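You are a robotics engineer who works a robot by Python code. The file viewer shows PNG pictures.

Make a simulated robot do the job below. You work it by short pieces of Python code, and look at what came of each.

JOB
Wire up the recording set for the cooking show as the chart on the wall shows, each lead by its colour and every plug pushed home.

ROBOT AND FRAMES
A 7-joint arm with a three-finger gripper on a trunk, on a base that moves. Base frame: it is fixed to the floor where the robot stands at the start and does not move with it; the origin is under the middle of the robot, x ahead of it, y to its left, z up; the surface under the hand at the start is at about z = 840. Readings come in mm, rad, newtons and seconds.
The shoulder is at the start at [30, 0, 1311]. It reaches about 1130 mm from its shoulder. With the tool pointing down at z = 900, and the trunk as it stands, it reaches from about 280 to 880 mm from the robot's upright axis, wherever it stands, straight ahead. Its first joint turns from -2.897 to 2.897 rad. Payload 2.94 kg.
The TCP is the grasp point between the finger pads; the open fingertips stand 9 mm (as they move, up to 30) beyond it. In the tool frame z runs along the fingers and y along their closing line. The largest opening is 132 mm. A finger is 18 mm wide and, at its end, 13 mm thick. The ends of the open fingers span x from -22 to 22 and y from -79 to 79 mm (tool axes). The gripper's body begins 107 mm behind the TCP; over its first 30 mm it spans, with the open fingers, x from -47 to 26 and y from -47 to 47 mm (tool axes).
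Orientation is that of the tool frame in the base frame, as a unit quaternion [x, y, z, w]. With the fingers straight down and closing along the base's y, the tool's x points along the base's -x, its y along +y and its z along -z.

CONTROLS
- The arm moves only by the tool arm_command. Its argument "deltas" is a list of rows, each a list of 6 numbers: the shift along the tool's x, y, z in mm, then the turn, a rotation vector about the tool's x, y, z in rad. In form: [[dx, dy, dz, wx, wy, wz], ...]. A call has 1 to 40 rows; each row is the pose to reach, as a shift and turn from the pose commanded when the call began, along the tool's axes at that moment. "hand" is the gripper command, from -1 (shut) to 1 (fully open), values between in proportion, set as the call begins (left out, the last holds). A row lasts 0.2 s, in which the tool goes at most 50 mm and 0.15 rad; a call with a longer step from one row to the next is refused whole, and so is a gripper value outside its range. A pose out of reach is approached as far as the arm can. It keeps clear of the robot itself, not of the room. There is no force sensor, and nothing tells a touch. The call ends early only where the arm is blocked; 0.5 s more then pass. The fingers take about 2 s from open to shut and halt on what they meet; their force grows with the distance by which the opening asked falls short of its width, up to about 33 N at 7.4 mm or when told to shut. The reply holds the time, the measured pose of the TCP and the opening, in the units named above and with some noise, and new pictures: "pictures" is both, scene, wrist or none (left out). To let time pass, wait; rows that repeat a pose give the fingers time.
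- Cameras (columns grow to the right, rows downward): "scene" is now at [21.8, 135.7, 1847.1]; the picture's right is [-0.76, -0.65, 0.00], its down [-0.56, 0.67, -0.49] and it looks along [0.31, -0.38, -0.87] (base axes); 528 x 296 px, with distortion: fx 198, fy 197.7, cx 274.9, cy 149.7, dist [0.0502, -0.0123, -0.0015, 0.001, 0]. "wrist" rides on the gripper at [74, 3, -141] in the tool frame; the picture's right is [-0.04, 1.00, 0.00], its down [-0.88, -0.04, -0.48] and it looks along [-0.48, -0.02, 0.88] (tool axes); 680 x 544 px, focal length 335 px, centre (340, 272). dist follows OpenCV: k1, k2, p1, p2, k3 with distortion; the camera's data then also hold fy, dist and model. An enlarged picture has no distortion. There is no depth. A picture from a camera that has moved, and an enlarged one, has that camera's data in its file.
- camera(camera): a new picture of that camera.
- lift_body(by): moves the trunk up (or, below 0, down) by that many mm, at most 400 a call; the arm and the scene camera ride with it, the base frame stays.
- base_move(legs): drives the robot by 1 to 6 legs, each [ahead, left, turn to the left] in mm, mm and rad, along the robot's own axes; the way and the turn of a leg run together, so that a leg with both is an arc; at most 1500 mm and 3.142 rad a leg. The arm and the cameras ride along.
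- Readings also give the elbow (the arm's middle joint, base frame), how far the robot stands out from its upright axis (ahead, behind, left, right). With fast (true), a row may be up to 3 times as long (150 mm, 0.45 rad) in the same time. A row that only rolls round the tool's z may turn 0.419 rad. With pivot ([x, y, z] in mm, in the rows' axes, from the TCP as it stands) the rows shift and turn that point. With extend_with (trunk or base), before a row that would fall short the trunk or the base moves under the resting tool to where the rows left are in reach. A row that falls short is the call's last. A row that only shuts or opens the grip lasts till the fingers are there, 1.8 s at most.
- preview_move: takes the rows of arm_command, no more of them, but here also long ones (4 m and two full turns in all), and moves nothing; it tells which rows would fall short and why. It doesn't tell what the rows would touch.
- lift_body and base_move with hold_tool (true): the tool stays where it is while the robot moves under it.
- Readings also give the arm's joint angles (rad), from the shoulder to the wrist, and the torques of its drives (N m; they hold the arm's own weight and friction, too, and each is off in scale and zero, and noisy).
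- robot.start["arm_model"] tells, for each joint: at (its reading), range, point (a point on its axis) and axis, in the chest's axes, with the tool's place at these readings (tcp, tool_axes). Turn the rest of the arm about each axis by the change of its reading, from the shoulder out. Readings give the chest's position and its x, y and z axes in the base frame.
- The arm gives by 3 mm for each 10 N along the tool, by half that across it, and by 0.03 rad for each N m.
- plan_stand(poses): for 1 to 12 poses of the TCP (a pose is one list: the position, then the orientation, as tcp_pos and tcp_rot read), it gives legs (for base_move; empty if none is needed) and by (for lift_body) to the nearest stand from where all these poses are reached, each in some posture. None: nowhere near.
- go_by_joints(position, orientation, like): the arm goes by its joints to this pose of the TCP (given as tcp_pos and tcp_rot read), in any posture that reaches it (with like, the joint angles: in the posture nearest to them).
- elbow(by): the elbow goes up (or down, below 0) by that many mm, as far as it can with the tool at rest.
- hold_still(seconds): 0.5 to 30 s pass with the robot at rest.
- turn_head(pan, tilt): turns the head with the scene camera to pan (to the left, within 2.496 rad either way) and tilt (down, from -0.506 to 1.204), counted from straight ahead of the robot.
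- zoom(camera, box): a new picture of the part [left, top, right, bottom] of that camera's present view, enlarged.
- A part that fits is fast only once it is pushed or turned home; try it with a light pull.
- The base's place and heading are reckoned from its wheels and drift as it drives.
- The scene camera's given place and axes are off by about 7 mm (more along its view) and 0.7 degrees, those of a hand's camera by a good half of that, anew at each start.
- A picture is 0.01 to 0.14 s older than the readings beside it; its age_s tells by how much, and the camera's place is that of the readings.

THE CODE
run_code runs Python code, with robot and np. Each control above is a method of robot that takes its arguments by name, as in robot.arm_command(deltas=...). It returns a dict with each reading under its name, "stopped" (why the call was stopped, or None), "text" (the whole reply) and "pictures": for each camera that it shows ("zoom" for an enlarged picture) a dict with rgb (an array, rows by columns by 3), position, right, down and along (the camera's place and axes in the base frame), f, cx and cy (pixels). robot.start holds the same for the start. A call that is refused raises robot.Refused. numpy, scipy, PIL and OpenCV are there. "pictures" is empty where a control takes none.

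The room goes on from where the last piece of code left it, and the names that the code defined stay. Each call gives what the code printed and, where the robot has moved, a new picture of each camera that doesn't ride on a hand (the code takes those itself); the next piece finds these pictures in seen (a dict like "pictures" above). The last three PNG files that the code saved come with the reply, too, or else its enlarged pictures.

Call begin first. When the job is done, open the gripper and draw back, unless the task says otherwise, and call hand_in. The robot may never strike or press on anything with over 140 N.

Request:
begin()

```text
The code runs in /workdir/runs/start0.
time_s: 0.0
tcp_pos: [485.1, -196.7, 1212.7]
tcp_rot: [0.001, 1.0, 0.0, -0.001]
width: 132.1
joint angles: [0.412, 0.096, 0.325, 1.859, 0.002, 0.859, -0.414]
joint torques: [-0.18, -20.64, -19.12, -11.51, 0.15, 0.16, 0.02]
elbow: [167.9, -59.9, 1723.0]
trunk travel left (down, up): [-375.0, 165.0]
robot x, y, heading: [-1.1, -2.4, -0.003]
stands out: [549.0, 270.0, 270.0, 285.0]
chest position: [5.6, -1.0, 1309.7]
chest axes: [[1.0, 0.0, -0.0036], [0.0, 1.0, 0.0004], [0.0036, -0.0004, 1.0]]
head pan, tilt: [-0.869, 1.056]
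at 0 s; pictures: scene
```

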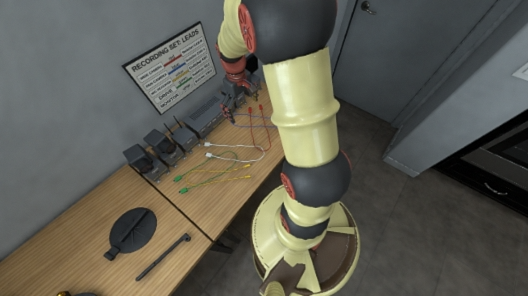

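```python
from PIL import Image
import json
print(robot.start.keys())
print(robot.start['arm_model'])
print(robot.start['text'])
r=robot.camera(camera='wrist')
print(r['text'])
print({k:v for k,v in r['pictures']['wrist'].items() if k!='rgb'})
Image.fromarray(r['pictures']['wrist']['rgb']).save('w.png')
r=robot.zoom(camera='scene',box=[115,15,235,120])
Image.fromarray(r['pictures']['zoom']['rgb']).save('z1.png')
print({k:v for k,v in r['pictures']['zoom'].items() if k!='rgb'})
r=robot.zoom(camera='scene',box=[115,60,295,210])
Image.fromarray(r['pictures']['zoom']['rgb']).save('z2.png')
```

```text
dict_keys(['stopped', 'text', 'time_s', 'tcp_pos', 'tcp_rot', 'width', 'joint angles', 'joint torques', 'elbow', 'trunk travel left (down, up)', 'robot x, y, heading', 'stands out', 'chest position', 'chest axes', 'head pan, tilt', 'pictures', 'arm_model'])
{'at': [0.41207, 0.09564, 0.3255, 1.85965, 0.00122, 0.85853, -0.41277], 'range': [[-2.86234, 2.86234], [-1.46608, 2.05949], [-0.45379, 1.65806], [0.03491, 2.56563], [-2.86234, 2.86234], [-2.00713, 2.00713], [-3.00197, 3.00197]], 'point': [[25.9, 0.5, -176.8], [25.3, 0.6, 1.2], [44.0, -7.9, 223.8], [161.9, -59.6, 411.3], [278.7, -110.6, 357.2], [474.4, -195.9, 175.0], [474.9, -196.0, 105.0]], 'axis': [[0.0036, -0.0004, -1.0], [0.4005, 0.9163, 0.001], [0.4005, 0.9163, 0.001], [0.4005, 0.9163, 0.001], [0.6972, -0.304, -0.6492], [0.4012, 0.916, 0.002], [0.0061, -0.0005, -1.0]], 'slides': [False, False, False, False, False, False, False], 'tcp': [476.1, -196.1, -93.0], 'tool_axes': [[-1.0, 0.0, -0.0061], [0.0, 1.0, -0.0005], [0.0061, -0.0005, -1.0]]}
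time_s: 0.0
tcp_pos: [485.1, -196.7, 1212.7]
tcp_rot: [0.001, 1.0, 0.0, -0.001]
width: 132.1
joint angles: [0.412, 0.096, 0.325, 1.859, 0.002, 0.859, -0.414]
joint torques: [-0.18, -20.64, -19.12, -11.51, 0.15, 0.16, 0.02]
elbow: [167.9, -59.9, 1723.0]
trunk travel left (down, up): [-375.0, 165.0]
robot x, y, heading: [-1.1, -2.4, -0.003]
stands out: [549.0, 270.0, 270.0, 285.0]
chest position: [5.6, -1.0, 1309.7]
chest axes: [[1.0, 0.0, -0.0036], [0.0, 1.0, 0.0004], [0.0036, -0.0004, 1.0]]
head pan, tilt: [-0.869, 1.056]
taken
{'position': array([ 410.2, -194. , 1353.7]), 'right': array([ 0.0426,  0.9991, -0.0015]), 'down': array([ 0.8789, -0.0368,  0.4755]), 'along': array([ 0.4751, -0.0215, -0.8796]), 'f': 335.0, 'cx': 340.0, 'cy': 272.0, 'age_s': 0.092}
{'position': array([  21.8,  135.7, 1847.1]), 'right': array([-0.7639, -0.6454,  0.0025]), 'down': array([-0.5637,  0.6653, -0.4894]), 'along': array([ 0.3142, -0.3753, -0.872 ]), 'f': 569.7, 'cx': 544.6, 'cy': 378.9, 'age_s': 0.101}
at 0 s; pictures: w.png, z1.png, z2.png
```

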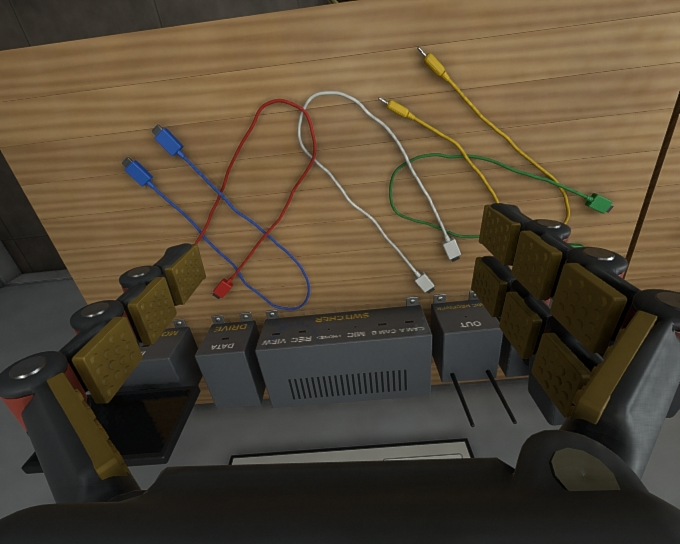

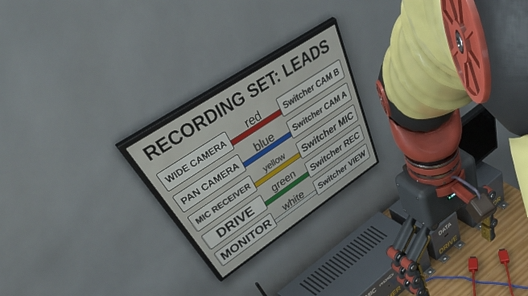

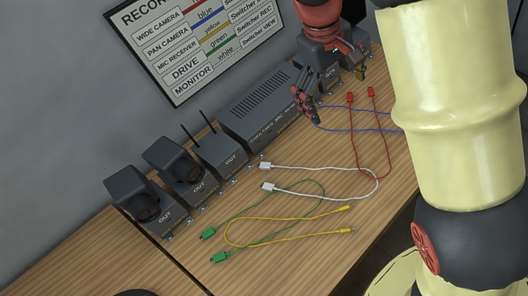

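```python
import cv2
from scipy.spatial.transform import Rotation as Rot
np.set_printoptions(precision=3,suppress=True,linewidth=150)
def save(p,name): Image.fromarray(p['rgb']).save(name)
def ray(p,u,v):
    if p.get('dist') is not None:
        K=np.array([[p['f'],0,p['cx']],[0,p.get('fy',p['f']),p['cy']],[0,0,1.]])
        x,y=cv2.undistortPoints(np.array([[[u,v]]],float),K,np.array(p['dist'],float))[0,0]
    else:
        x=(u-p['cx'])/p['f'];y=(v-p['cy'])/p['f']
    d=x*np.array(p['right'])+y*np.array(p['down'])+np.array(p['along'])
    return np.array(p['position'],float),d/np.linalg.norm(d)
def onz(p,u,v,z):
    o,d=ray(p,u,v); return o+d*(z-o[2])/d[2]
def proj(p,X):
    q=np.array(X,float)-p['position']; z=q@p['along']
    return np.array([p['cx']+p['f']*(q@p['right'])/z,p['cy']+p['f']*(q@p['down'])/z])
def tri(obs):
    A=np.zeros((3,3));b=np.zeros(3);rs=[ray(*o) for o in obs]
    for o,d in rs:
        M=np.eye(3)-np.outer(d,d);A+=M;b+=M@o
    X=np.linalg.solve(A,b)
    return X,[round(float(np.linalg.norm(np.cross(X-o,d))),2) for o,d in rs]
def zoom(cam,box,name=None):
    p=robot.zoom(camera=cam,box=[int(b) for b in box])['pictures']['zoom']
    if name: save(p,name)
    return p
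def wrist(name=None):
    p=robot.camera(camera='wrist')['pictures']['wrist']
    if name: save(p,name)
    return p
W0=wrist()
Z1=zoom('scene',[125,20,220,115],'z1.png')
Z2=zoom('wrist',[245,280,445,410],'z2.png')
Z3=zoom('wrist',[110,250,290,400],'z3.png')
print(Z2['rgb'].shape)
for uv in [(0,57),(680,0),(140,172),(166,139),(223,288),(425,283),(452,249),(600,204),(398,108),(435,65),(272,314),(413,301)]:
    print(uv,onz(W0,*uv,840))
```

```text
(544, 680, 3)
(0, 57) [ 352.804 -633.307  840.   ]
(680, 0) [331.038 220.459 840.   ]
(140, 172) [ 504.474 -499.505  840.   ]
(166, 139) [ 460.26  -447.012  840.   ]
(223, 288) [ 711.449 -417.266  840.   ]
(425, 283) [716.131 -56.837 840.   ]
(452, 249) [651.644 -16.686 840.   ]
(600, 204) [583.535 206.218 840.   ]
(398, 108) [ 434.304 -115.746  840.   ]
(435, 65) [385.736 -69.467 840.   ]
(272, 314) [ 771.587 -337.463  840.   ]
(413, 301) [753.457 -75.78  840.   ]
at 0 s; pictures: z1.png, z2.png, z3.png
```

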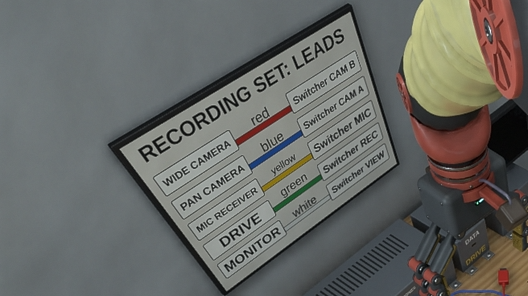

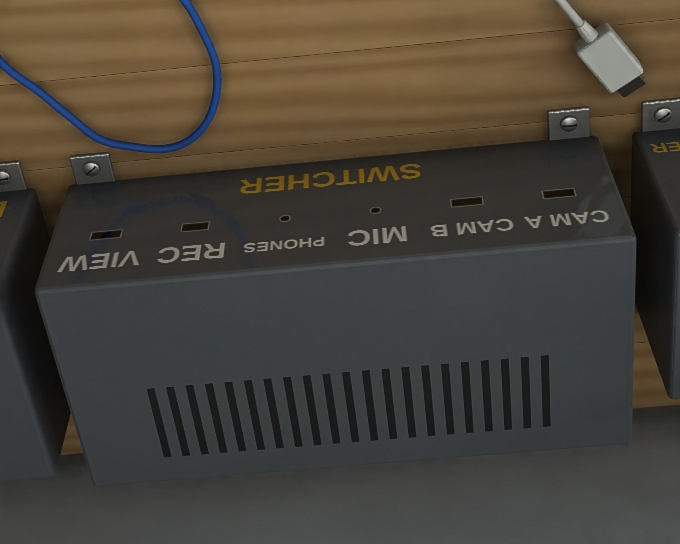

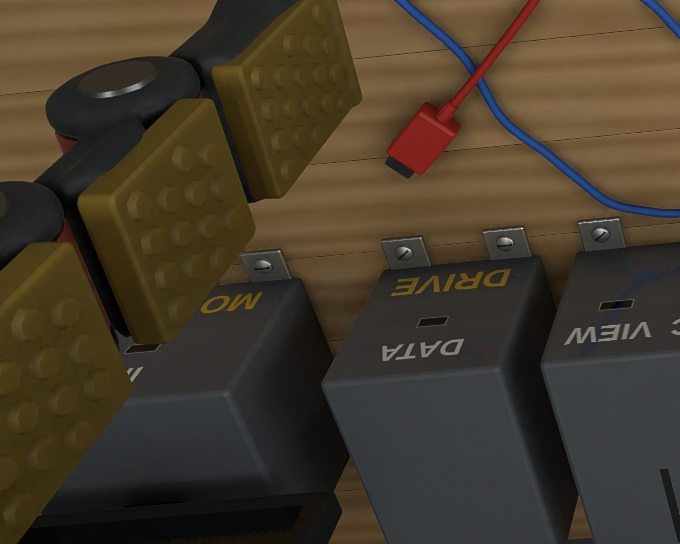

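```python
S={'last':robot.start}
def pose(r=None):
    r=r or S['last']; return np.array(r['tcp_pos'],float),Rot.from_quat(r['tcp_rot'])
R0=Rot.from_quat([0,1,0,0])
def ori(yaw=0,pitch=0,roll=0):
    # yaw about base z; pitch>0: fingers point forward (+x); degrees
    return Rot.from_euler('z',yaw,degrees=True)*Rot.from_euler('x',roll,degrees=True)*Rot.from_euler('y',-pitch,degrees=True)*R0
S['cmd']=pose()
def rows_to(wps,step=40,ang=0.12,start=None):
    p0,r0=start or S['cmd']; rows=[]; pp,rp=p0,r0
    for p,r in wps:
        p=np.array(p,float); r=rp if r is None else r
        dv=(rp.inv()*r).as_rotvec()
        n=max(1,int(np.ceil(np.linalg.norm(p-pp)/step)),int(np.ceil(np.linalg.norm(dv)/ang)))
        for i in range(1,n+1):
            pi=pp+(p-pp)*i/n; ri=rp*Rot.from_rotvec(dv*i/n)
            rows.append((pi,ri))
        pp,rp=p,r
    return rows
def rel(rows,start=None):
    p0,r0=start or S['cmd']
    return [[float(x) for x in list(r0.inv().apply(p-p0))+list((r0.inv()*r).as_rotvec())] for p,r in rows]
def brief(r):
    p,R=pose(r); e=(R*R0.inv()).as_euler('yxz',degrees=True)
    print('t',r['time_s'],'tcp',p,'yaw/pitch/roll',np.round([e[2],-e[0],e[1]],2),'w',r['width'],'err',p-S['cmd'][0],'stop',r['stopped'])
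def path(wps,step=40,ang=0.12,hand=None,pic=None,quiet=False,**kw):
    rows=rows_to(wps,step,ang)
    while rows:
        ch,rows=rows[:40],rows[40:]
        a=dict(deltas=rel(ch),**kw)
        if hand is not None: a['hand']=float(hand)
        if pic and not rows: a['pictures']=pic
        r=robot.arm_command(**a); S['last']=r
        S['cmd']=ch[-1]
        if r['stopped']:
            print('STOPPED',r['text']); S['cmd']=pose(r); break
    if not quiet: brief(r)
    return r
def go(p,R=None,**kw): return path([(p,R)],**kw)
def prev(wps):
    r=robot.preview_move(deltas=rel([(np.array(p,float),R) for p,R in wps])); print(r['text']); return r
r=go([520,120,1180],ori(0,0),pic='wrist'); print(r['text'])
W1=r['pictures']['wrist']; save(W1,'w.png')
Z=zoom('wrist',[200,200,480,420],'z1.png')
r=robot.turn_head(pan=-0.3,tilt=0.95)
```

```text
t 3.1 tcp [ 519.3  121.  1181.6] yaw/pitch/roll [-0.11 -0.11 -0.  ] w 132.1 err [-0.7  1.   1.6] stop None
time_s: 3.1
tcp_pos: [519.3, 121.0, 1181.6]
tcp_rot: [0.001, 1.0, 0.0, -0.001]
width: 132.1
joint angles: [-0.241, 0.127, 0.368, 1.841, 0.002, 0.801, 0.239]
joint torques: [0.1, -21.15, -19.38, -11.72, 0.22, 0.07, 0.05]
elbow: [196.7, 41.2, 1710.9]
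joints allow a turn about the tool's z of: [2.618, -3.142]
trunk travel left (down, up): [-375.0, 165.0]
robot x, y, heading: [-1.1, -2.4, -0.003]
stands out: [579.0, 270.0, 270.0, 270.0]
chest position: [6.0, 1.1, 1309.5]
chest axes: [[1.0, 0.0, -0.0038], [0.0, 1.0, -0.0017], [0.0038, 0.0017, 1.0]]
head pan, tilt: [-0.869, 1.056]
at 5 s; pictures: scene, w.png, z1.png
```

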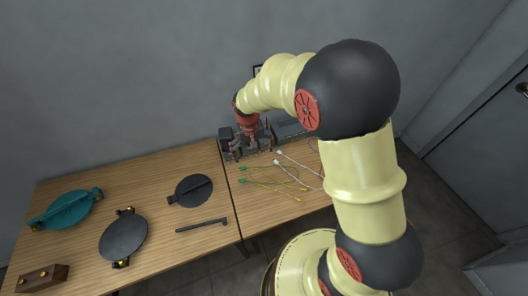

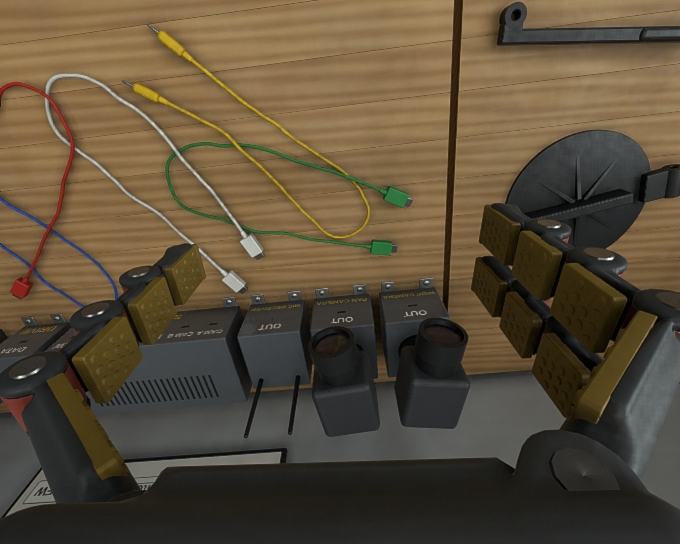

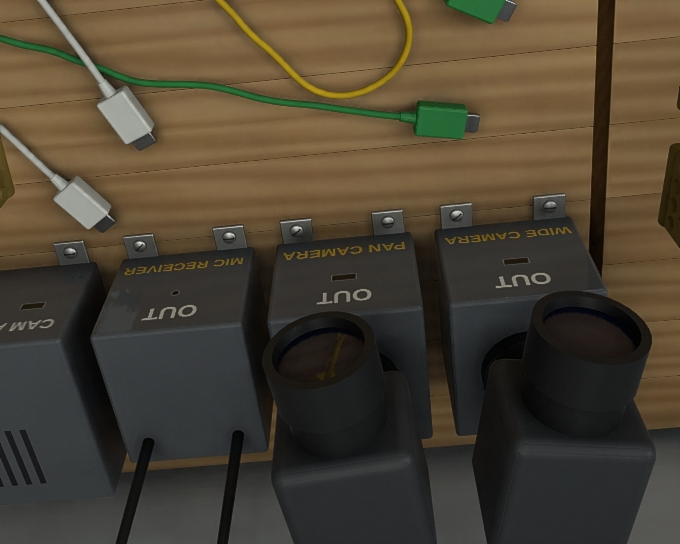

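```python
VIEWS=[]
def snap(name=None):
    r=robot.camera(camera='wrist'); p=r['pictures']['wrist']
    if name: save(p,name)
    return p
def view(p,R,name=None,**kw):
    r=go(p,R,**kw); r=robot.hold_still(seconds=0.5); S['last']=r
    w=snap(name); w['tcp']=pose(r); w['cmd']=S['cmd']; VIEWS.append(w); return w
prev([([560,100,1000],ori(0,30))])
W2=view([560,100,1000],ori(0,30),'w.png')
Z=zoom('wrist',[200,140,480,364],'z1.png')
W3=view([560,-190,1000],ori(0,30),'w2.png')
```

```text
every row is in reach
t 7.0 tcp [ 557.2   99.1 1000.9] yaw/pitch/roll [ 0.11 29.66 -0.03] w 132.1 err [-2.8 -0.9  0.9] stop None
t 10.1 tcp [ 558.7 -190.2  999.6] yaw/pitch/roll [ 0.14 29.66  0.08] w 132.1 err [-1.3 -0.2 -0.4] stop None
at 11 s; pictures: scene, w.png, z1.png, w2.png
```

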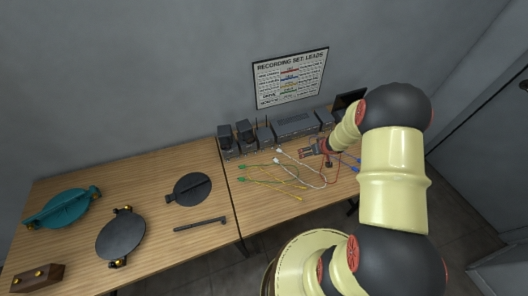

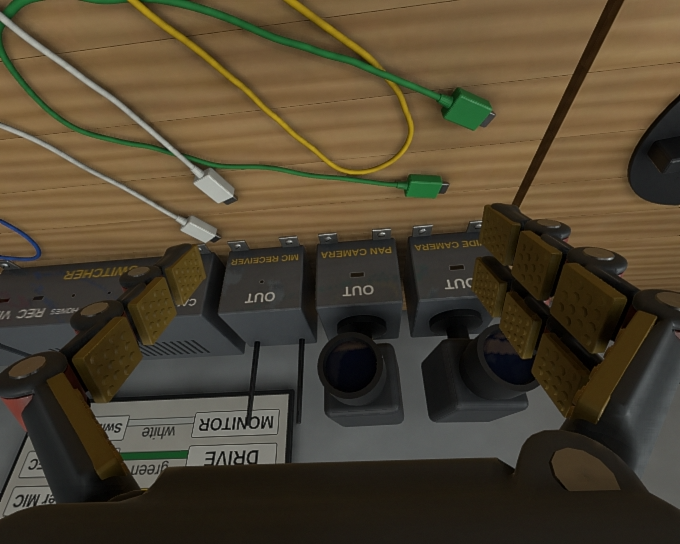

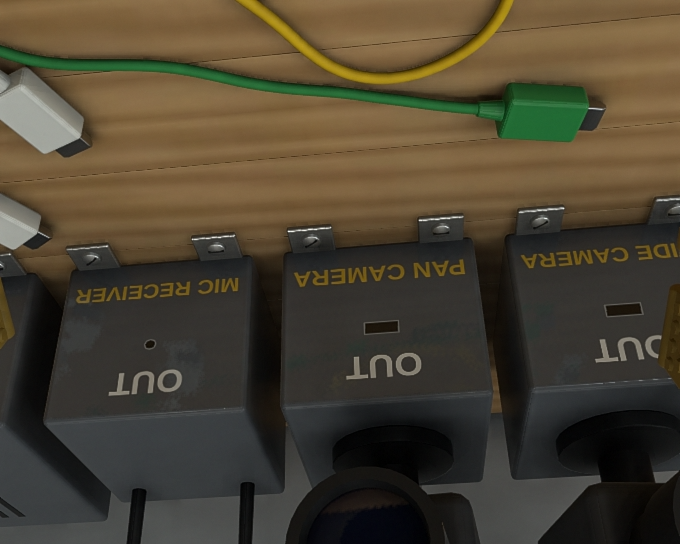

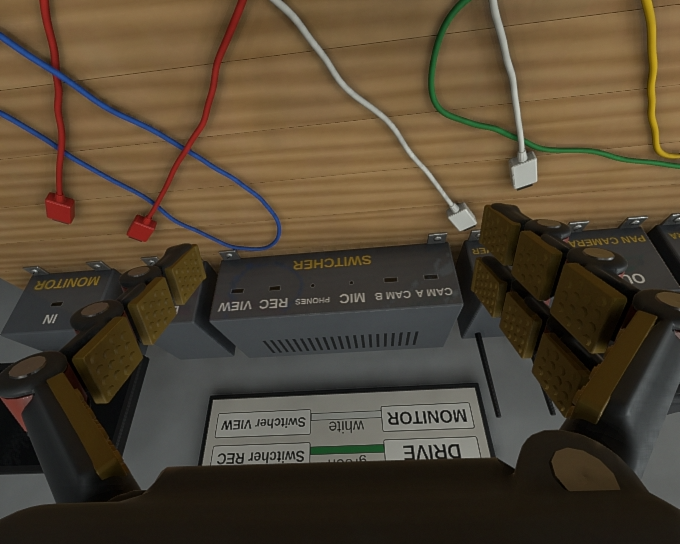

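```python
Za=zoom('wrist',[335,240,448,330],'z1.png')
Zb=zoom('wrist',[210,245,323,335],'z2.png')
Zc=zoom('wrist',[435,140,555,236],'z3.png')
```

```text
at 11 s; pictures: z1.png, z2.png, z3.png
```

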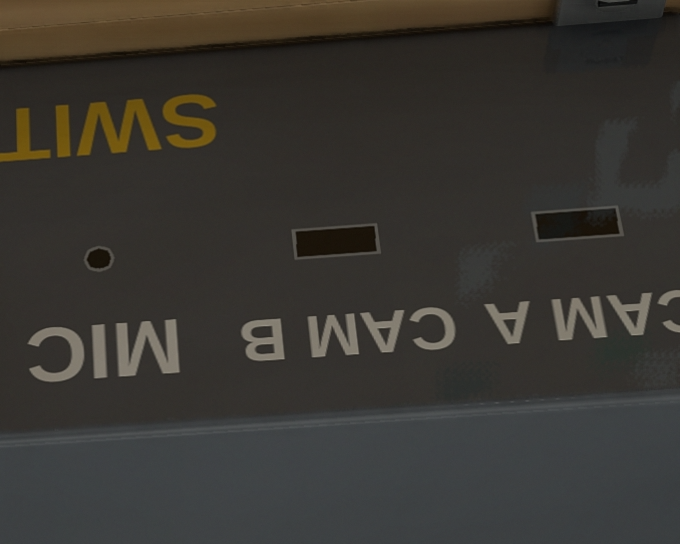

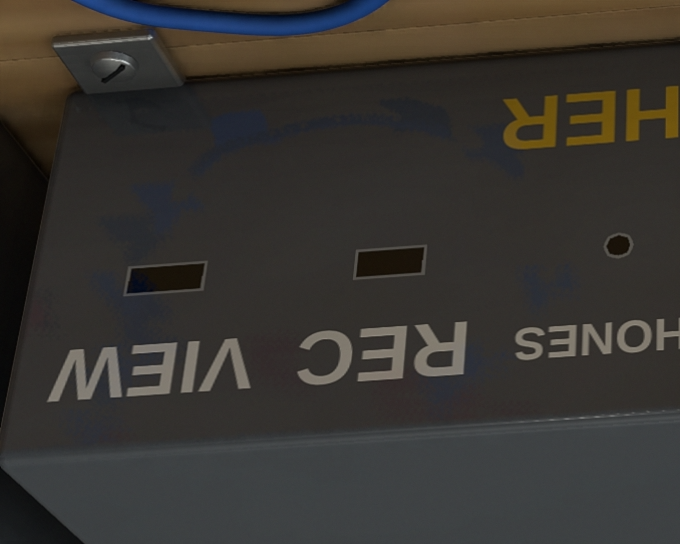

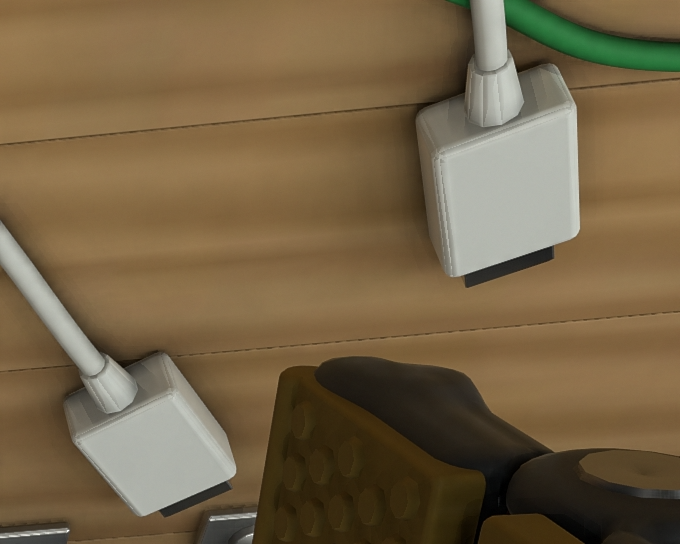

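```python
import time
t0=time.time()
L=[([600,-190,1000],ori(0,15)),([620,-260,1020],ori(25,20)),([620,-120,1020],ori(-25,20)),([560,-190,1050],ori(0,40)),
   ([640,-190,1060],ori(0,0)),([600,-100,1050],ori(0,15,-15)),([600,-280,1050],ori(0,15,15)),([600,-380,1020],ori(-10,20)),([600,-200,1080],ori(45,5)),([600,-100,1080],ori(-45,5)),([620,0,1020],ori(5,20))]
for i,(p,R) in enumerate(L):
    view(p,R,'v%d.png'%i if i in (1,4,7) else None)
print(time.time()-t0)
```

```text
t 12.1 tcp [ 599.  -189.9 1001.5] yaw/pitch/roll [ 0.24 15.17  0.08] w 132.1 err [-1.   0.1  1.5] stop None
t 14.1 tcp [ 619.9 -260.4 1021.3] yaw/pitch/roll [25.35 20.08  0.09] w 132.1 err [-0.1 -0.4  1.3] stop None
t 17.2 tcp [ 618.5 -150.9 1022.2] yaw/pitch/roll [-13.41  20.06   0.04] w 132.1 err [ -1.5 -30.9   2.2] stop None
t 20.5 tcp [ 573.9 -232.3 1050.6] yaw/pitch/roll [11.62 40.33  0.01] w 132.1 err [ 13.9 -42.3   0.6] stop None
t 22.7 tcp [ 627.8 -222.1 1057. ] yaw/pitch/roll [11.72 13.09  0.39] w 132.1 err [-12.2 -32.1  -3. ] stop None
t 25.3 tcp [ 571.  -139.4 1039.6] yaw/pitch/roll [  7.89  28.62 -14.37] w 132.1 err [-29.  -39.4 -10.4] stop None
t 28.1 tcp [ 609.4 -317.2 1037.5] yaw/pitch/roll [15.   28.43 14.86] w 132.1 err [  9.4 -37.2 -12.5] stop None
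t 29.9 tcp [ 634.4 -412.2 1009.4] yaw/pitch/roll [ 1.62 33.03  2.63] w 132.1 err [ 34.4 -32.2 -10.6] stop None
t 32.5 tcp [ 585.7 -240.1 1068.4] yaw/pitch/roll [55.84 14.37 -9.34] w 132.1 err [-14.3 -40.1 -11.6] stop None
t 38.2 tcp [ 567.1 -141.4 1068.7] yaw/pitch/roll [-31.92  14.42   9.55] w 132.1 err [-32.9 -41.4 -11.3] stop None
t 41.0 tcp [ 577.5  -38.5 1014.8] yaw/pitch/roll [17.22 33.28 -1.44] w 132.1 err [-42.5 -38.5  -5.2] stop None
33.62557029724121
at 41 s; pictures: scene, v1.png, v4.png, v7.png
```

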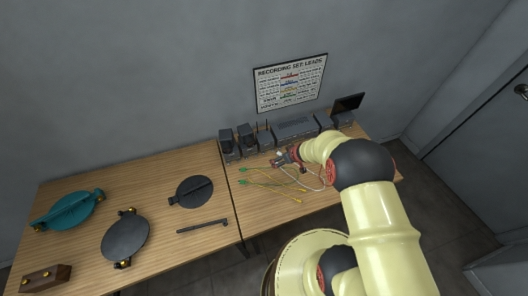

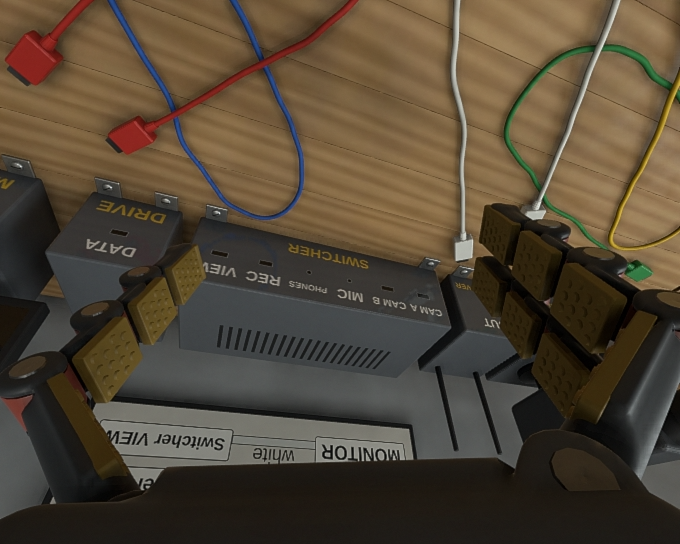

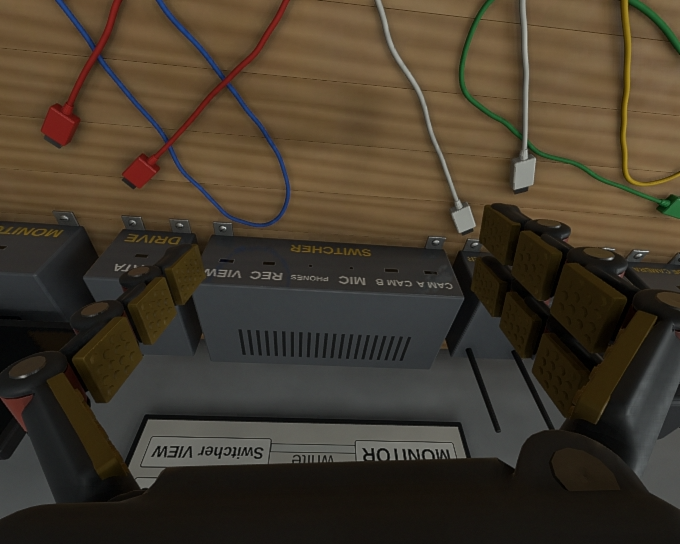

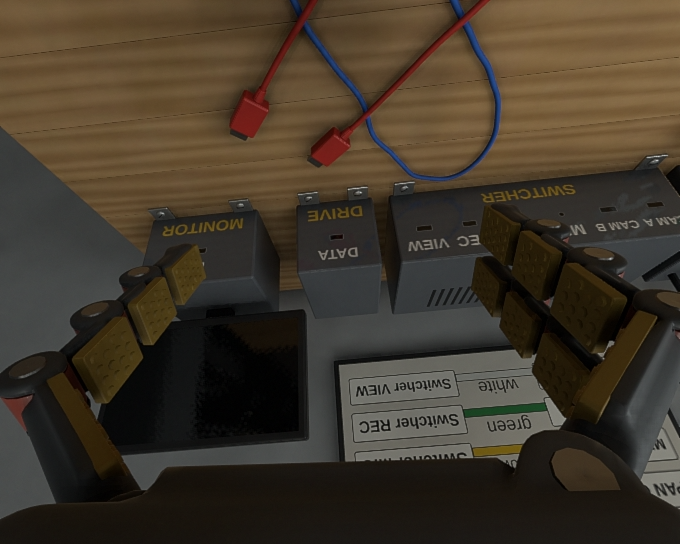

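```python
print(S['last']['text'])
def path(wps,step=40,ang=0.12,hand=None,pic=None,quiet=False,check=True,tol=6,**kw):
    rows=rows_to(wps,step,ang)
    while rows:
        ch,rows=rows[:40],rows[40:]
        a=dict(deltas=rel(ch),**kw)
        if check:
            t=robot.preview_move(deltas=a['deltas'])['text']
            if 'every row is in reach' not in t: raise RuntimeError('preview: '+t)
        if hand is not None: a['hand']=float(hand)
        if pic and not rows: a['pictures']=pic
        r=robot.arm_command(**a); S['last']=r
        S['cmd']=ch[-1]
        p,R=pose(r)
        extra=[l for l in r['text'].split('\n') if l.split(':')[0] not in KNOWN]
        if extra: print('EXTRA',extra)
        if r['stopped'] or np.linalg.norm(p-S['cmd'][0])>tol or (R.inv()*S['cmd'][1]).magnitude()>0.05:
            brief(r); print(r['text']); S['bad']=S['cmd']; S['cmd']=pose(r); raise RuntimeError('fell short or stopped')
    if not quiet: brief(r)
    return r
KNOWN={'time_s','tcp_pos','tcp_rot','width','joint angles','joint torques','elbow',"joints allow a turn about the tool's z of",'trunk travel left (down, up)','robot x, y, heading','stands out','chest position','chest axes','head pan, tilt'}
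S['cmd']=pose(robot.hold_still(seconds=0.5))
# features
sift=cv2.SIFT_create(nfeatures=4000,contrastThreshold=0.012)
mask=np.ones((544,680),np.uint8)*255
cv2.fillPoly(mask,[np.array([(0,345),(70,295),(125,258),(195,236),(212,275),(180,325),(135,395),(150,455),(500,450),(535,420),(525,375),(495,335),(466,290),(476,198),(520,196),(620,245),(680,280),(680,544),(0,544)])],0)
ALLV=[W0,W1]+VIEWS
for w in ALLV:
    g=cv2.cvtColor(w['rgb'],cv2.COLOR_RGB2GRAY)
    g2=cv2.resize(g,None,fx=2,fy=2,interpolation=cv2.INTER_CUBIC)
    k,d=sift.detectAndCompute(g2,cv2.resize(mask,None,fx=2,fy=2))
    w['kp']=np.array([q.pt for q in k])/2-0.25; w['des']=d
print([len(w['kp']) for w in ALLV])
for w in VIEWS:
    p,R=w['tcp']; print(R.inv().apply(w['position']-p),R.inv().apply(w['along']),R.inv().apply(w['right']))
```

```text
time_s: 41.5
tcp_pos: [577.9, -38.5, 1014.5]
tcp_rot: [-0.147, 0.947, 0.033, 0.284]
width: 132.1
joint angles: [0.19, -0.365, 1.63, 1.29, -1.777, -0.251, 1.353]
joint torques: [-0.28, -17.38, -23.24, -9.84, 0.46, -0.21, 0.12]
elbow: [174.3, -25.1, 1558.5]
trunk travel left (down, up): [-388.0, 152.0]
robot x, y, heading: [-1.1, -2.4, -0.003]
stands out: [613.0, 270.0, 275.0, 270.0]
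chest position: [5.3, 0.5, 1322.6]
chest axes: [[1.0, 0.0, -0.0033], [0.0, 1.0, -0.0005], [0.0033, 0.0005, 1.0]]
head pan, tilt: [-0.302, 0.949]
[2827, 2791, 2418, 2766, 2660, 2863, 2831, 3289, 2708, 3082, 3147, 2455, 2636, 2971, 2548]
[  75.835    3.619 -140.648] [-0.478 -0.023  0.878] [-0.043  0.999  0.003]
[  74.055    2.553 -142.16 ] [-0.477 -0.023  0.878] [-0.044  0.999  0.002]
[  75.034    4.434 -141.985] [-0.475 -0.022  0.88 ] [-0.044  0.999  0.001]
[  76.008    3.568 -140.747] [-0.475 -0.018  0.88 ] [-0.045  0.999 -0.003]
[  74.16     4.162 -141.729] [-0.476 -0.022  0.879] [-0.045  0.999  0.001]
[  73.529    3.947 -140.871] [-0.477 -0.022  0.879] [-0.043  0.999  0.001]
[  76.065    3.175 -142.408] [-0.474 -0.021  0.88 ] [-0.045  0.999 -0.   ]
[  74.633    3.966 -142.546] [-0.474 -0.02   0.88 ] [-0.043  0.999 -0.   ]
[  74.909    3.946 -142.055] [-0.475 -0.02   0.88 ] [-0.042  0.999 -0.001]
[  74.447    3.469 -141.609] [-0.475 -0.02   0.88 ] [-0.044  0.999 -0.001]
[  74.278    5.018 -140.885] [-0.476 -0.022  0.879] [-0.044  0.999  0.001]
[  75.429    4.534 -141.522] [-0.474 -0.021  0.88 ] [-0.043  0.999  0.   ]
[  73.77     3.551 -141.374] [-0.477 -0.023  0.879] [-0.045  0.999  0.001]
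at 42 s; pictures: scene
```

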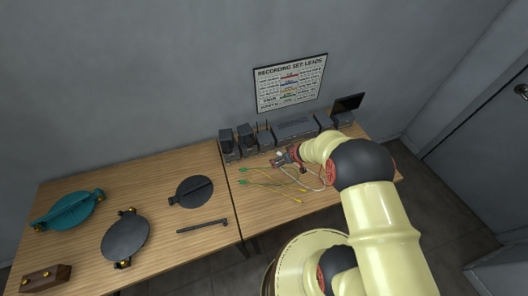

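```python
for i in range(4):
    p=snap(); print(p['position'],p['along'])
from scipy.optimize import least_squares
from scipy.sparse import lil_matrix
def Rcam(p):
    M=np.array([p['right'],p['down'],p['along']]).T
    U,_,Vt=np.linalg.svd(M); return U@Vt
def rays(w,uv):
    d=np.c_[(uv[:,0]-w['cx'])/w['f'],(uv[:,1]-w['cy'])/w['f'],np.ones(len(uv))]@Rcam(w).T
    return d/np.linalg.norm(d,axis=1)[:,None]
bf=cv2.BFMatcher()
par={}
def find(a):
    while par.setdefault(a,a)!=a: a=par[a]
    return a
n=0
for i in range(len(ALLV)):
  for j in range(i+1,len(ALLV)):
    a,b=ALLV[i],ALLV[j]
    m=[x for x,y in bf.knnMatch(a['des'],b['des'],k=2) if x.distance<0.7*y.distance]
    if not m: continue
    ia=np.array([x.queryIdx for x in m]);ib=np.array([x.trainIdx for x in m])
    da=rays(a,a['kp'][ia]);db=rays(b,b['kp'][ib]);t=b['position']-a['position']
    nn=np.cross(da,db);s=np.linalg.norm(nn,axis=1);dist=np.abs(nn@t)/s
    la=np.einsum('ij,ij->i',np.cross(t,db),nn)/s**2
    X=a['position']+da*la[:,None]
    ok=(dist<6)&(la>100)&(la<900)&(X[:,2]>820)&(X[:,0]<1000)
    for u,v in zip(ia[ok],ib[ok]):
        ka=(i,)+tuple(np.round(a['kp'][u],2));kb=(j,)+tuple(np.round(b['kp'][v],2))
        par[find(ka)]=find(kb);n+=1
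tr={}
for k in list(par): tr.setdefault(find(k),[]).append(k)
TR=[t for t in tr.values() if len(t)>=3 and len(set(k[0] for k in t))==len(t)]
X0=[];T2=[]
for t in TR:
    X,e=tri([(ALLV[k[0]],k[1],k[2]) for k in t])
    if max(e)<6: X0.append(X);T2.append(t)
X0=np.array(X0);print(n,len(TR),len(T2),np.bincount([k[0] for t in T2 for k in t]))
```

```text
[ 443.5  -74.9 1092.3] [ 0.85   0.23  -0.474]
[ 443.5  -74.9 1092.3] [ 0.85   0.23  -0.474]
[ 443.5  -74.9 1092.3] [ 0.85   0.23  -0.474]
[ 443.5  -74.9 1092.3] [ 0.85   0.23  -0.474]
9818 951 907 [107  30 100 438 291 318 295 464 331 461 394 248 265 264 250]
at 42 s; pictures: none, as the robot has not moved
```

```python
vi=np.array([k[0] for t in T2 for k in t]);pi_=np.array([i for i,t in enumerate(T2) for k in t]);uv=np.array([k[1:] for t in T2 for k in t])
Rs=np.array([Rcam(w) for w in ALLV]);Ps=np.array([w['position'] for w in ALLV]);NV=len(ALLV)
def cams(x):
    dv=x[7:7+6*NV].reshape(NV,6)
    Rr=Rs@Rot.from_rotvec((x[3:6]+dv[:,3:])*1e-3).as_matrix()
    Pp=Ps+np.einsum('nij,nj->ni',Rs,x[:3]+dv[:,:3]); return Rr,Pp,dv
def res(x,sp,sr):
    Rr,Pp,dv=cams(x);X=x[7+6*NV:].reshape(-1,3)
    q=np.einsum('nji,nj->ni',Rr[vi],X[pi_]-Pp[vi])
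    e=(q[:,:2]/q[:,2:]*(335+x[6])+[339.5,271.5]-uv)/0.3
    e=e/np.sqrt(np.sqrt(1+(e**2).sum(1,keepdims=True)/2))
    return np.r_[e.ravel(),(dv/[sp,sp,sp,sr,sr,sr]).ravel(),x[6]/2]
x0=np.r_[np.zeros(7+6*NV),X0.ravel()]
J=lil_matrix((2*len(vi)+6*NV+1,len(x0)),dtype=int)
for n_,(a,b) in enumerate(zip(vi,pi_)):
    J[2*n_:2*n_+2,:7]=1;J[2*n_:2*n_+2,7+6*a:13+6*a]=1;J[2*n_:2*n_+2,7+6*NV+3*b:10+6*NV+3*b]=1
for k in range(6*NV):J[2*len(vi)+k,7+k]=1
J[-1,6]=1
t0=time.time()
sol=least_squares(res,x0,jac_sparsity=J,args=(0.3,0.7),x_scale='jac',max_nfev=60,tr_options=dict(atol=1e-10,btol=1e-10))
print(time.time()-t0,sol.cost,sol.x[:7]);print(sol.x[7:7+6*NV].reshape(NV,6))
print(np.median(np.abs(sol.fun[:2*len(vi)]))*0.3)
Xs=sol.x[7+6*NV:].reshape(-1,3)
print(np.histogram(Xs[:,2],bins=np.arange(830,860,1)))
```

```text
10.244161128997803 2582.765959386049 [ 0.681  3.688  5.181  1.258  0.164  2.854 -0.385]
[[ 0.484 -0.218 -0.037  0.686  1.438  1.143]
 [-0.293 -0.476  0.129  1.508 -0.356  0.709]
 [ 0.144  0.5   -0.079 -0.823  0.304  0.813]
 [ 0.706  0.016 -0.273 -0.918 -0.055 -0.116]
 [-0.601 -0.189 -0.168  0.332  0.442 -0.357]
 [-0.081  0.261  0.208  0.369 -0.458 -0.704]
 [-0.171 -0.821  0.244  0.676  0.729 -1.049]
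 [-0.157 -0.335 -0.419  0.309  0.127  0.131]
 [ 0.653  0.609  0.434 -1.848  0.662 -1.191]
 [-0.201  0.238 -0.021  0.303 -0.616  0.915]
 [ 0.132 -0.041  0.213 -0.405 -1.104  0.981]
 [-0.1    0.405 -0.602 -0.153  0.965 -0.087]
 [-0.884 -0.283 -0.22   0.054 -0.682 -0.906]
 [-0.254  0.773  0.356 -0.143 -2.246  0.254]
 [ 0.624 -0.438  0.235  0.053  0.85  -0.537]]
0.0967189583433698
(array([ 0,  1,  0,  0,  2,  4,  3,  5, 10, 18, 21, 27, 16, 25, 10, 12, 14, 14, 10, 15, 12, 11, 16,  3,  1, 20,  9, 13,  8]), array([830, 831, 832, 833, 834, 835, 836, 837, 838, 839, 840, 841, 842, 843, 844, 845, 846, 847, 848, 849, 850, 851, 852, 853, 854, 855, 856, 857,
       858, 859]))
at 42 s; pictures: none, as the robot has not moved
```

```python
HE=sol.x[:6].copy()
Rr,Pp,_=cams(sol.x)
def setcam(w,R,P):
    c=dict(w);c['position']=P;c['right'],c['down'],c['along']=R.T;c['cx']=w['cx']-0.5;c['cy']=w['cy']-0.5;return c
CV=[setcam(w,Rr[i],Pp[i]) for i,w in enumerate(ALLV)]
def fix(w):
    R=Rcam(w);return setcam(w,R@Rot.from_rotvec(HE[3:]*1e-3).as_matrix(),w['position']+R@HE[:3])
cnt=np.bincount(pi_)
m=(Xs[:,2]>848)&(Xs[:,2]<905)&(Xs[:,0]>740)&(Xs[:,0]<810)&(cnt>=4)
Q=Xs[m];k=np.ones(len(Q),bool)
for it in range(10):
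    c=np.polyfit(Q[k,1],Q[k,0],1);e=Q[:,0]-np.polyval(c,Q[:,1]);k=np.abs(e)<max(0.8,8/(it+1)**1.2)
print(c,np.degrees(np.arctan(c[0])),k.sum(),len(k),e[k].std())
for y0 in range(-600,300,50):
    mm=(Q[:,1]>y0)&(Q[:,1]<y0+50)
    if mm.sum(): print(y0,mm.sum(),np.median(e[mm]).round(2))
A=np.c_[Q[k,1],Q[k,2]-880,np.ones(k.sum())];print(np.linalg.lstsq(A,Q[k,0],rcond=None)[0])
m=(Xs[:,2]<844)&(Xs[:,0]<750)&(cnt>=4);print(np.c_[Xs[m],cnt[m]][np.argsort(Xs[m,1])][::2])
def projN(p,X):
    q=X-p['position'];z=q@p['along']
    return np.stack([p['cx']+p['f']*(q@p['right'])/z,p['cy']+p['f']*(q@p['down'])/z],-1)
def rect(p,o,eu,ev,nu,nv,s):
    U,V=np.meshgrid(np.arange(nu)/s,np.arange(nv)/s)
    X=np.array(o,float)+U[...,None]*np.array(eu)+V[...,None]*np.array(ev)
    m=projN(p,X).astype(np.float32)
    return cv2.remap(p['rgb'],m[...,0],m[...,1],cv2.INTER_CUBIC)
th=-np.arctan(c[0]);EX=np.array([np.cos(th),np.sin(th),0]);EY=np.array([-np.sin(th),np.cos(th),0]);EZ=np.array([0,0,1.]);O=np.array([c[1],0,0])
ims=[rect(CV[i],O+EY*300+EZ*960,-EY,-EZ,1400,200,1.5) for i in (2,3,14,11,5)]
Image.fromarray(np.vstack(ims)).save('r.png')
```

```text
[ -0.067 759.228] -3.8113821719764474 93 109 0.34213189210543893
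-600 5 -0.13
-550 4 0.25
-450 13 0.05
-400 3 -0.16
-350 1 1.43
-300 3 -0.07
-250 32 0.04
-200 37 -0.04
-150 1 0.44
-100 1 -0.67
-50 4 0.62
50 1 -1.04
100 2 0.16
150 2 -0.33
[ -0.067  -0.003 759.184]
[[ 627.025 -449.808  842.019    4.   ]
 [ 633.716 -444.708  843.162    7.   ]
 [ 628.759 -428.136  841.72     5.   ]
 [ 714.495 -416.738  835.105    8.   ]
 [ 677.291 -403.484  839.408    4.   ]
 [ 672.937 -400.266  835.191    4.   ]
 [ 697.465 -384.277  841.637    8.   ]
 [ 716.094 -374.518  839.377    4.   ]
 [ 684.113 -369.627  838.283    7.   ]
 [ 721.334 -354.011  842.245    5.   ]
 [ 741.98  -347.797  842.768    5.   ]
 [ 636.351 -342.61   842.1      4.   ]
 [ 744.217 -336.096  843.108    4.   ]
 [ 600.385 -317.602  843.215    4.   ]
 [ 668.55  -284.411  840.804    5.   ]
 [ 693.241 -265.913  839.319    7.   ]
 [ 711.415 -264.132  843.878    4.   ]
 [ 718.865 -261.355  841.63     9.   ]
 [ 712.381 -257.134  842.313    4.   ]
 [ 727.021 -254.836  839.275    5.   ]
 [ 596.967 -161.456  843.334    6.   ]
 [ 567.953 -130.559  839.258    5.   ]
 [ 518.382 -122.866  840.699    4.   ]
 [ 536.002 -121.986  842.39     4.   ]
 [ 597.593 -111.848  842.38     4.   ]
 [ 673.161  -95.15   843.403    5.   ]
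 [ 567.052   26.409  838.954    6.   ]
 [ 608.914   57.048  840.232    5.   ]
 [ 630.453   85.2    843.568    4.   ]]
at 42 s; pictures: r.png
```

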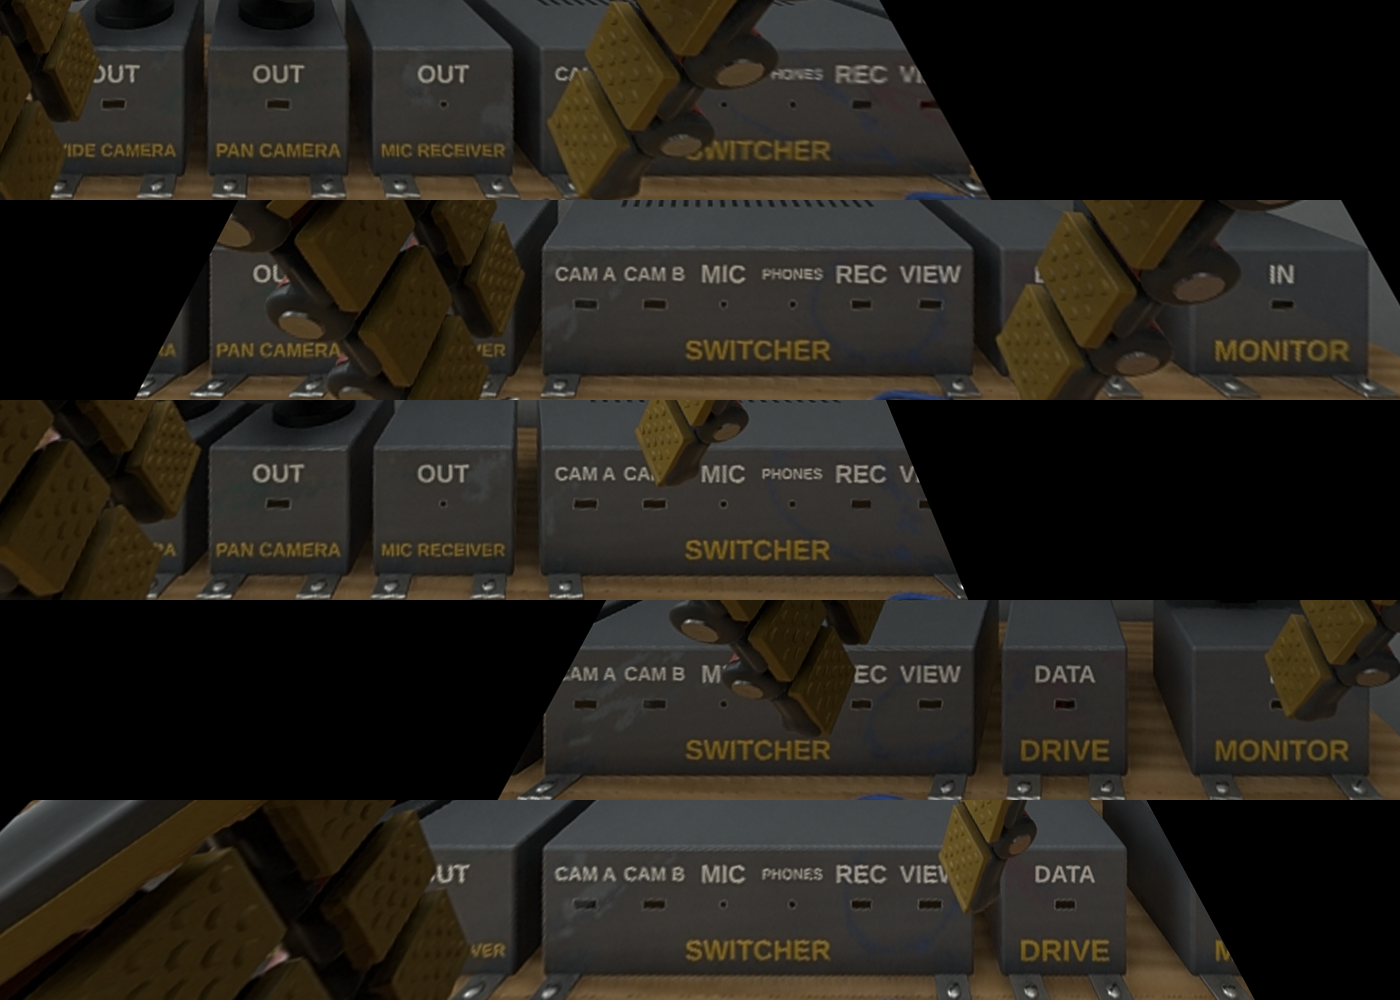

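```python
def B2W(x,y,z): return O+EX*x+EY*y+EZ*z
def W2B(X): X=np.array(X)-O; return np.stack([X@EX,X@EY,X@EZ],-1)
def top(p,x0,y0,nx,ny,s,z=843,grid=50):
    # picture: up = +x (toward the devices), left = +y ; (x0,y0) is the top-left corner in bench coordinates
    im=rect(p,B2W(x0,y0,z),-EY,-EX,int(ny*s),int(nx*s),s).copy()
    if grid:
        for x in range(int(np.ceil((x0-nx)/grid))*grid,int(x0)+1,grid):
            v=int(round((x0-x)*s));cv2.line(im,(0,v),(8,v),(0,255,255),1);cv2.putText(im,str(x),(10,v+4),0,0.4,(0,255,255),1)
        for y in range(int(np.ceil((y0-ny)/grid))*grid,int(y0)+1,grid):
            u=int(round((y0-y)*s));cv2.line(im,(u,0),(u,8),(0,255,255),1);cv2.putText(im,str(y),(u-14,20),0,0.4,(0,255,255),1)
    return im
a=top(CV[0],30,320,480,960,1.3);b=top(CV[1],30,320,480,960,1.3)
Image.fromarray(np.vstack([a,b])).save('r.png')
AM=robot.start['arm_model'];AT=np.array(AM['at']);RG=np.array(AM['range']);PT=np.array(AM['point']);AX=np.array(AM['axis']);AX/=np.linalg.norm(AX,axis=1)[:,None]
def fk(q):
    R=np.eye(3);t=np.zeros(3);pts=[]
    for i in range(7):
        pts.append(R@PT[i]+t)
        Ri=Rot.from_rotvec(AX[i]*(q[i]-AT[i])).as_matrix();t=t+R@(PT[i]-Ri@PT[i]);R=R@Ri
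    return R@np.array(AM['tcp'])+t,R@np.array(AM['tool_axes']).T,np.array(pts)
r=S['last'];p,Rm,pts=fk(r['joint angles']);C=np.array(r['chest axes']).T
print(C@p+r['chest position'],r['tcp_pos'],Rot.from_matrix(C@Rm).as_quat(),r['tcp_rot'])
print(np.linalg.norm(np.diff(PT,axis=0),axis=1),np.linalg.norm(AM['tcp']-PT[5]))
```

```text
[ 574.58   -37.36  1015.886] [577.9, -38.5, 1014.5] [-0.147  0.946  0.032  0.286] [-0.147, 0.947, 0.033, 0.284]
[178.001 223.546 227.441 138.456 280.662  70.002] 268.0054663621621
at 42 s; pictures: r.png
```

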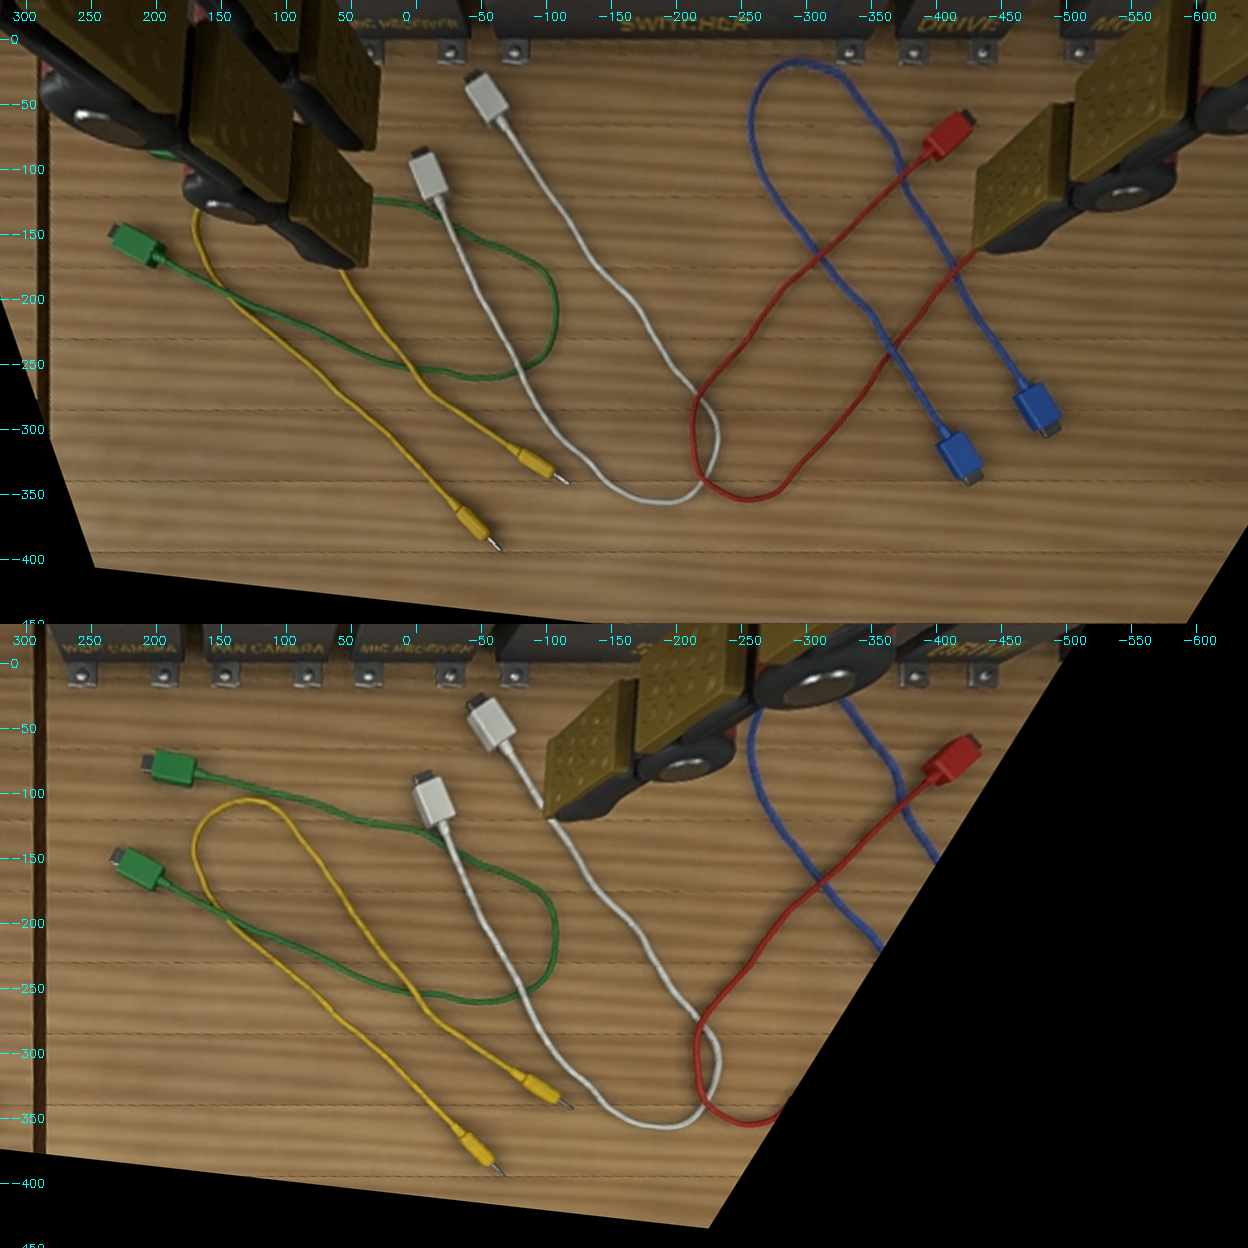

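```python
YB=np.degrees(th)
def bori(yaw=0,pitch=0,roll=0): return ori(yaw+YB,pitch,roll)
go([560,-40,1120],None)
r=robot.go_by_joints(position=[560,-150,1120],orientation=list(bori().as_quat()),like=[0.3,0.2,0.5,1.7,0,0.8,-0.3]); S['last']=r; print(r['text'])
S['cmd']=(np.array([560,-150,1120.]),bori())
def grip(w=None,hand=None,n=1,pic=None):
    h=hand if hand is not None else w/66.-1
    a=dict(deltas=[[0]*6]*n,hand=float(h))
    if pic:a['pictures']=pic
    r=robot.arm_command(**a);S['last']=r;return r
GP={}
for w in (60,22,0):
    r=grip(w);r=robot.hold_still(seconds=1);S['last']=r;brief(r);GP[w]=snap('g%d.png'%w)
```

```text
t 43.0 tcp [ 559.1  -40.6 1118.5] yaw/pitch/roll [17.14 33.3  -1.3 ] w 132.1 err [-0.9 -0.6 -1.5] stop None
time_s: 46.3
tcp_pos: [560.9, -150.4, 1120.6]
tcp_rot: [-0.031, 1.0, -0.001, -0.001]
width: 132.1
joint angles: [0.278, 0.239, 0.565, 1.62, -0.002, 0.716, -0.34]
joint torques: [-0.32, -25.44, -21.73, -10.83, 0.08, 0.26, 0.04]
elbow: [263.7, -66.7, 1674.4]
trunk travel left (down, up): [-396.0, 144.0]
robot x, y, heading: [-1.1, -2.4, -0.003]
stands out: [622.0, 270.0, 274.0, 270.0]
chest position: [5.5, -0.4, 1331.4]
chest axes: [[1.0, 0.0, -0.0044], [0.0, 1.0, 0.0003], [0.0044, -0.0003, 1.0]]
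head pan, tilt: [-0.302, 0.949]
t 49.6 tcp [ 559.2 -149.9 1120.3] yaw/pitch/roll [ 3.55  0.11 -0.23] w 59.8 err [-0.8  0.1  0.3] stop None
t 51.8 tcp [ 559.8 -150.7 1119.5] yaw/pitch/roll [ 3.55 -0.   -0.11] w 22.2 err [-0.2 -0.7 -0.5] stop None
t 53.8 tcp [ 560.1 -150.6 1119.9] yaw/pitch/roll [ 3.55 -0.   -0.11] w 0.1 err [ 0.1 -0.6 -0.1] stop None
at 54 s; pictures: scene, g60.png, g22.png, g0.png
```

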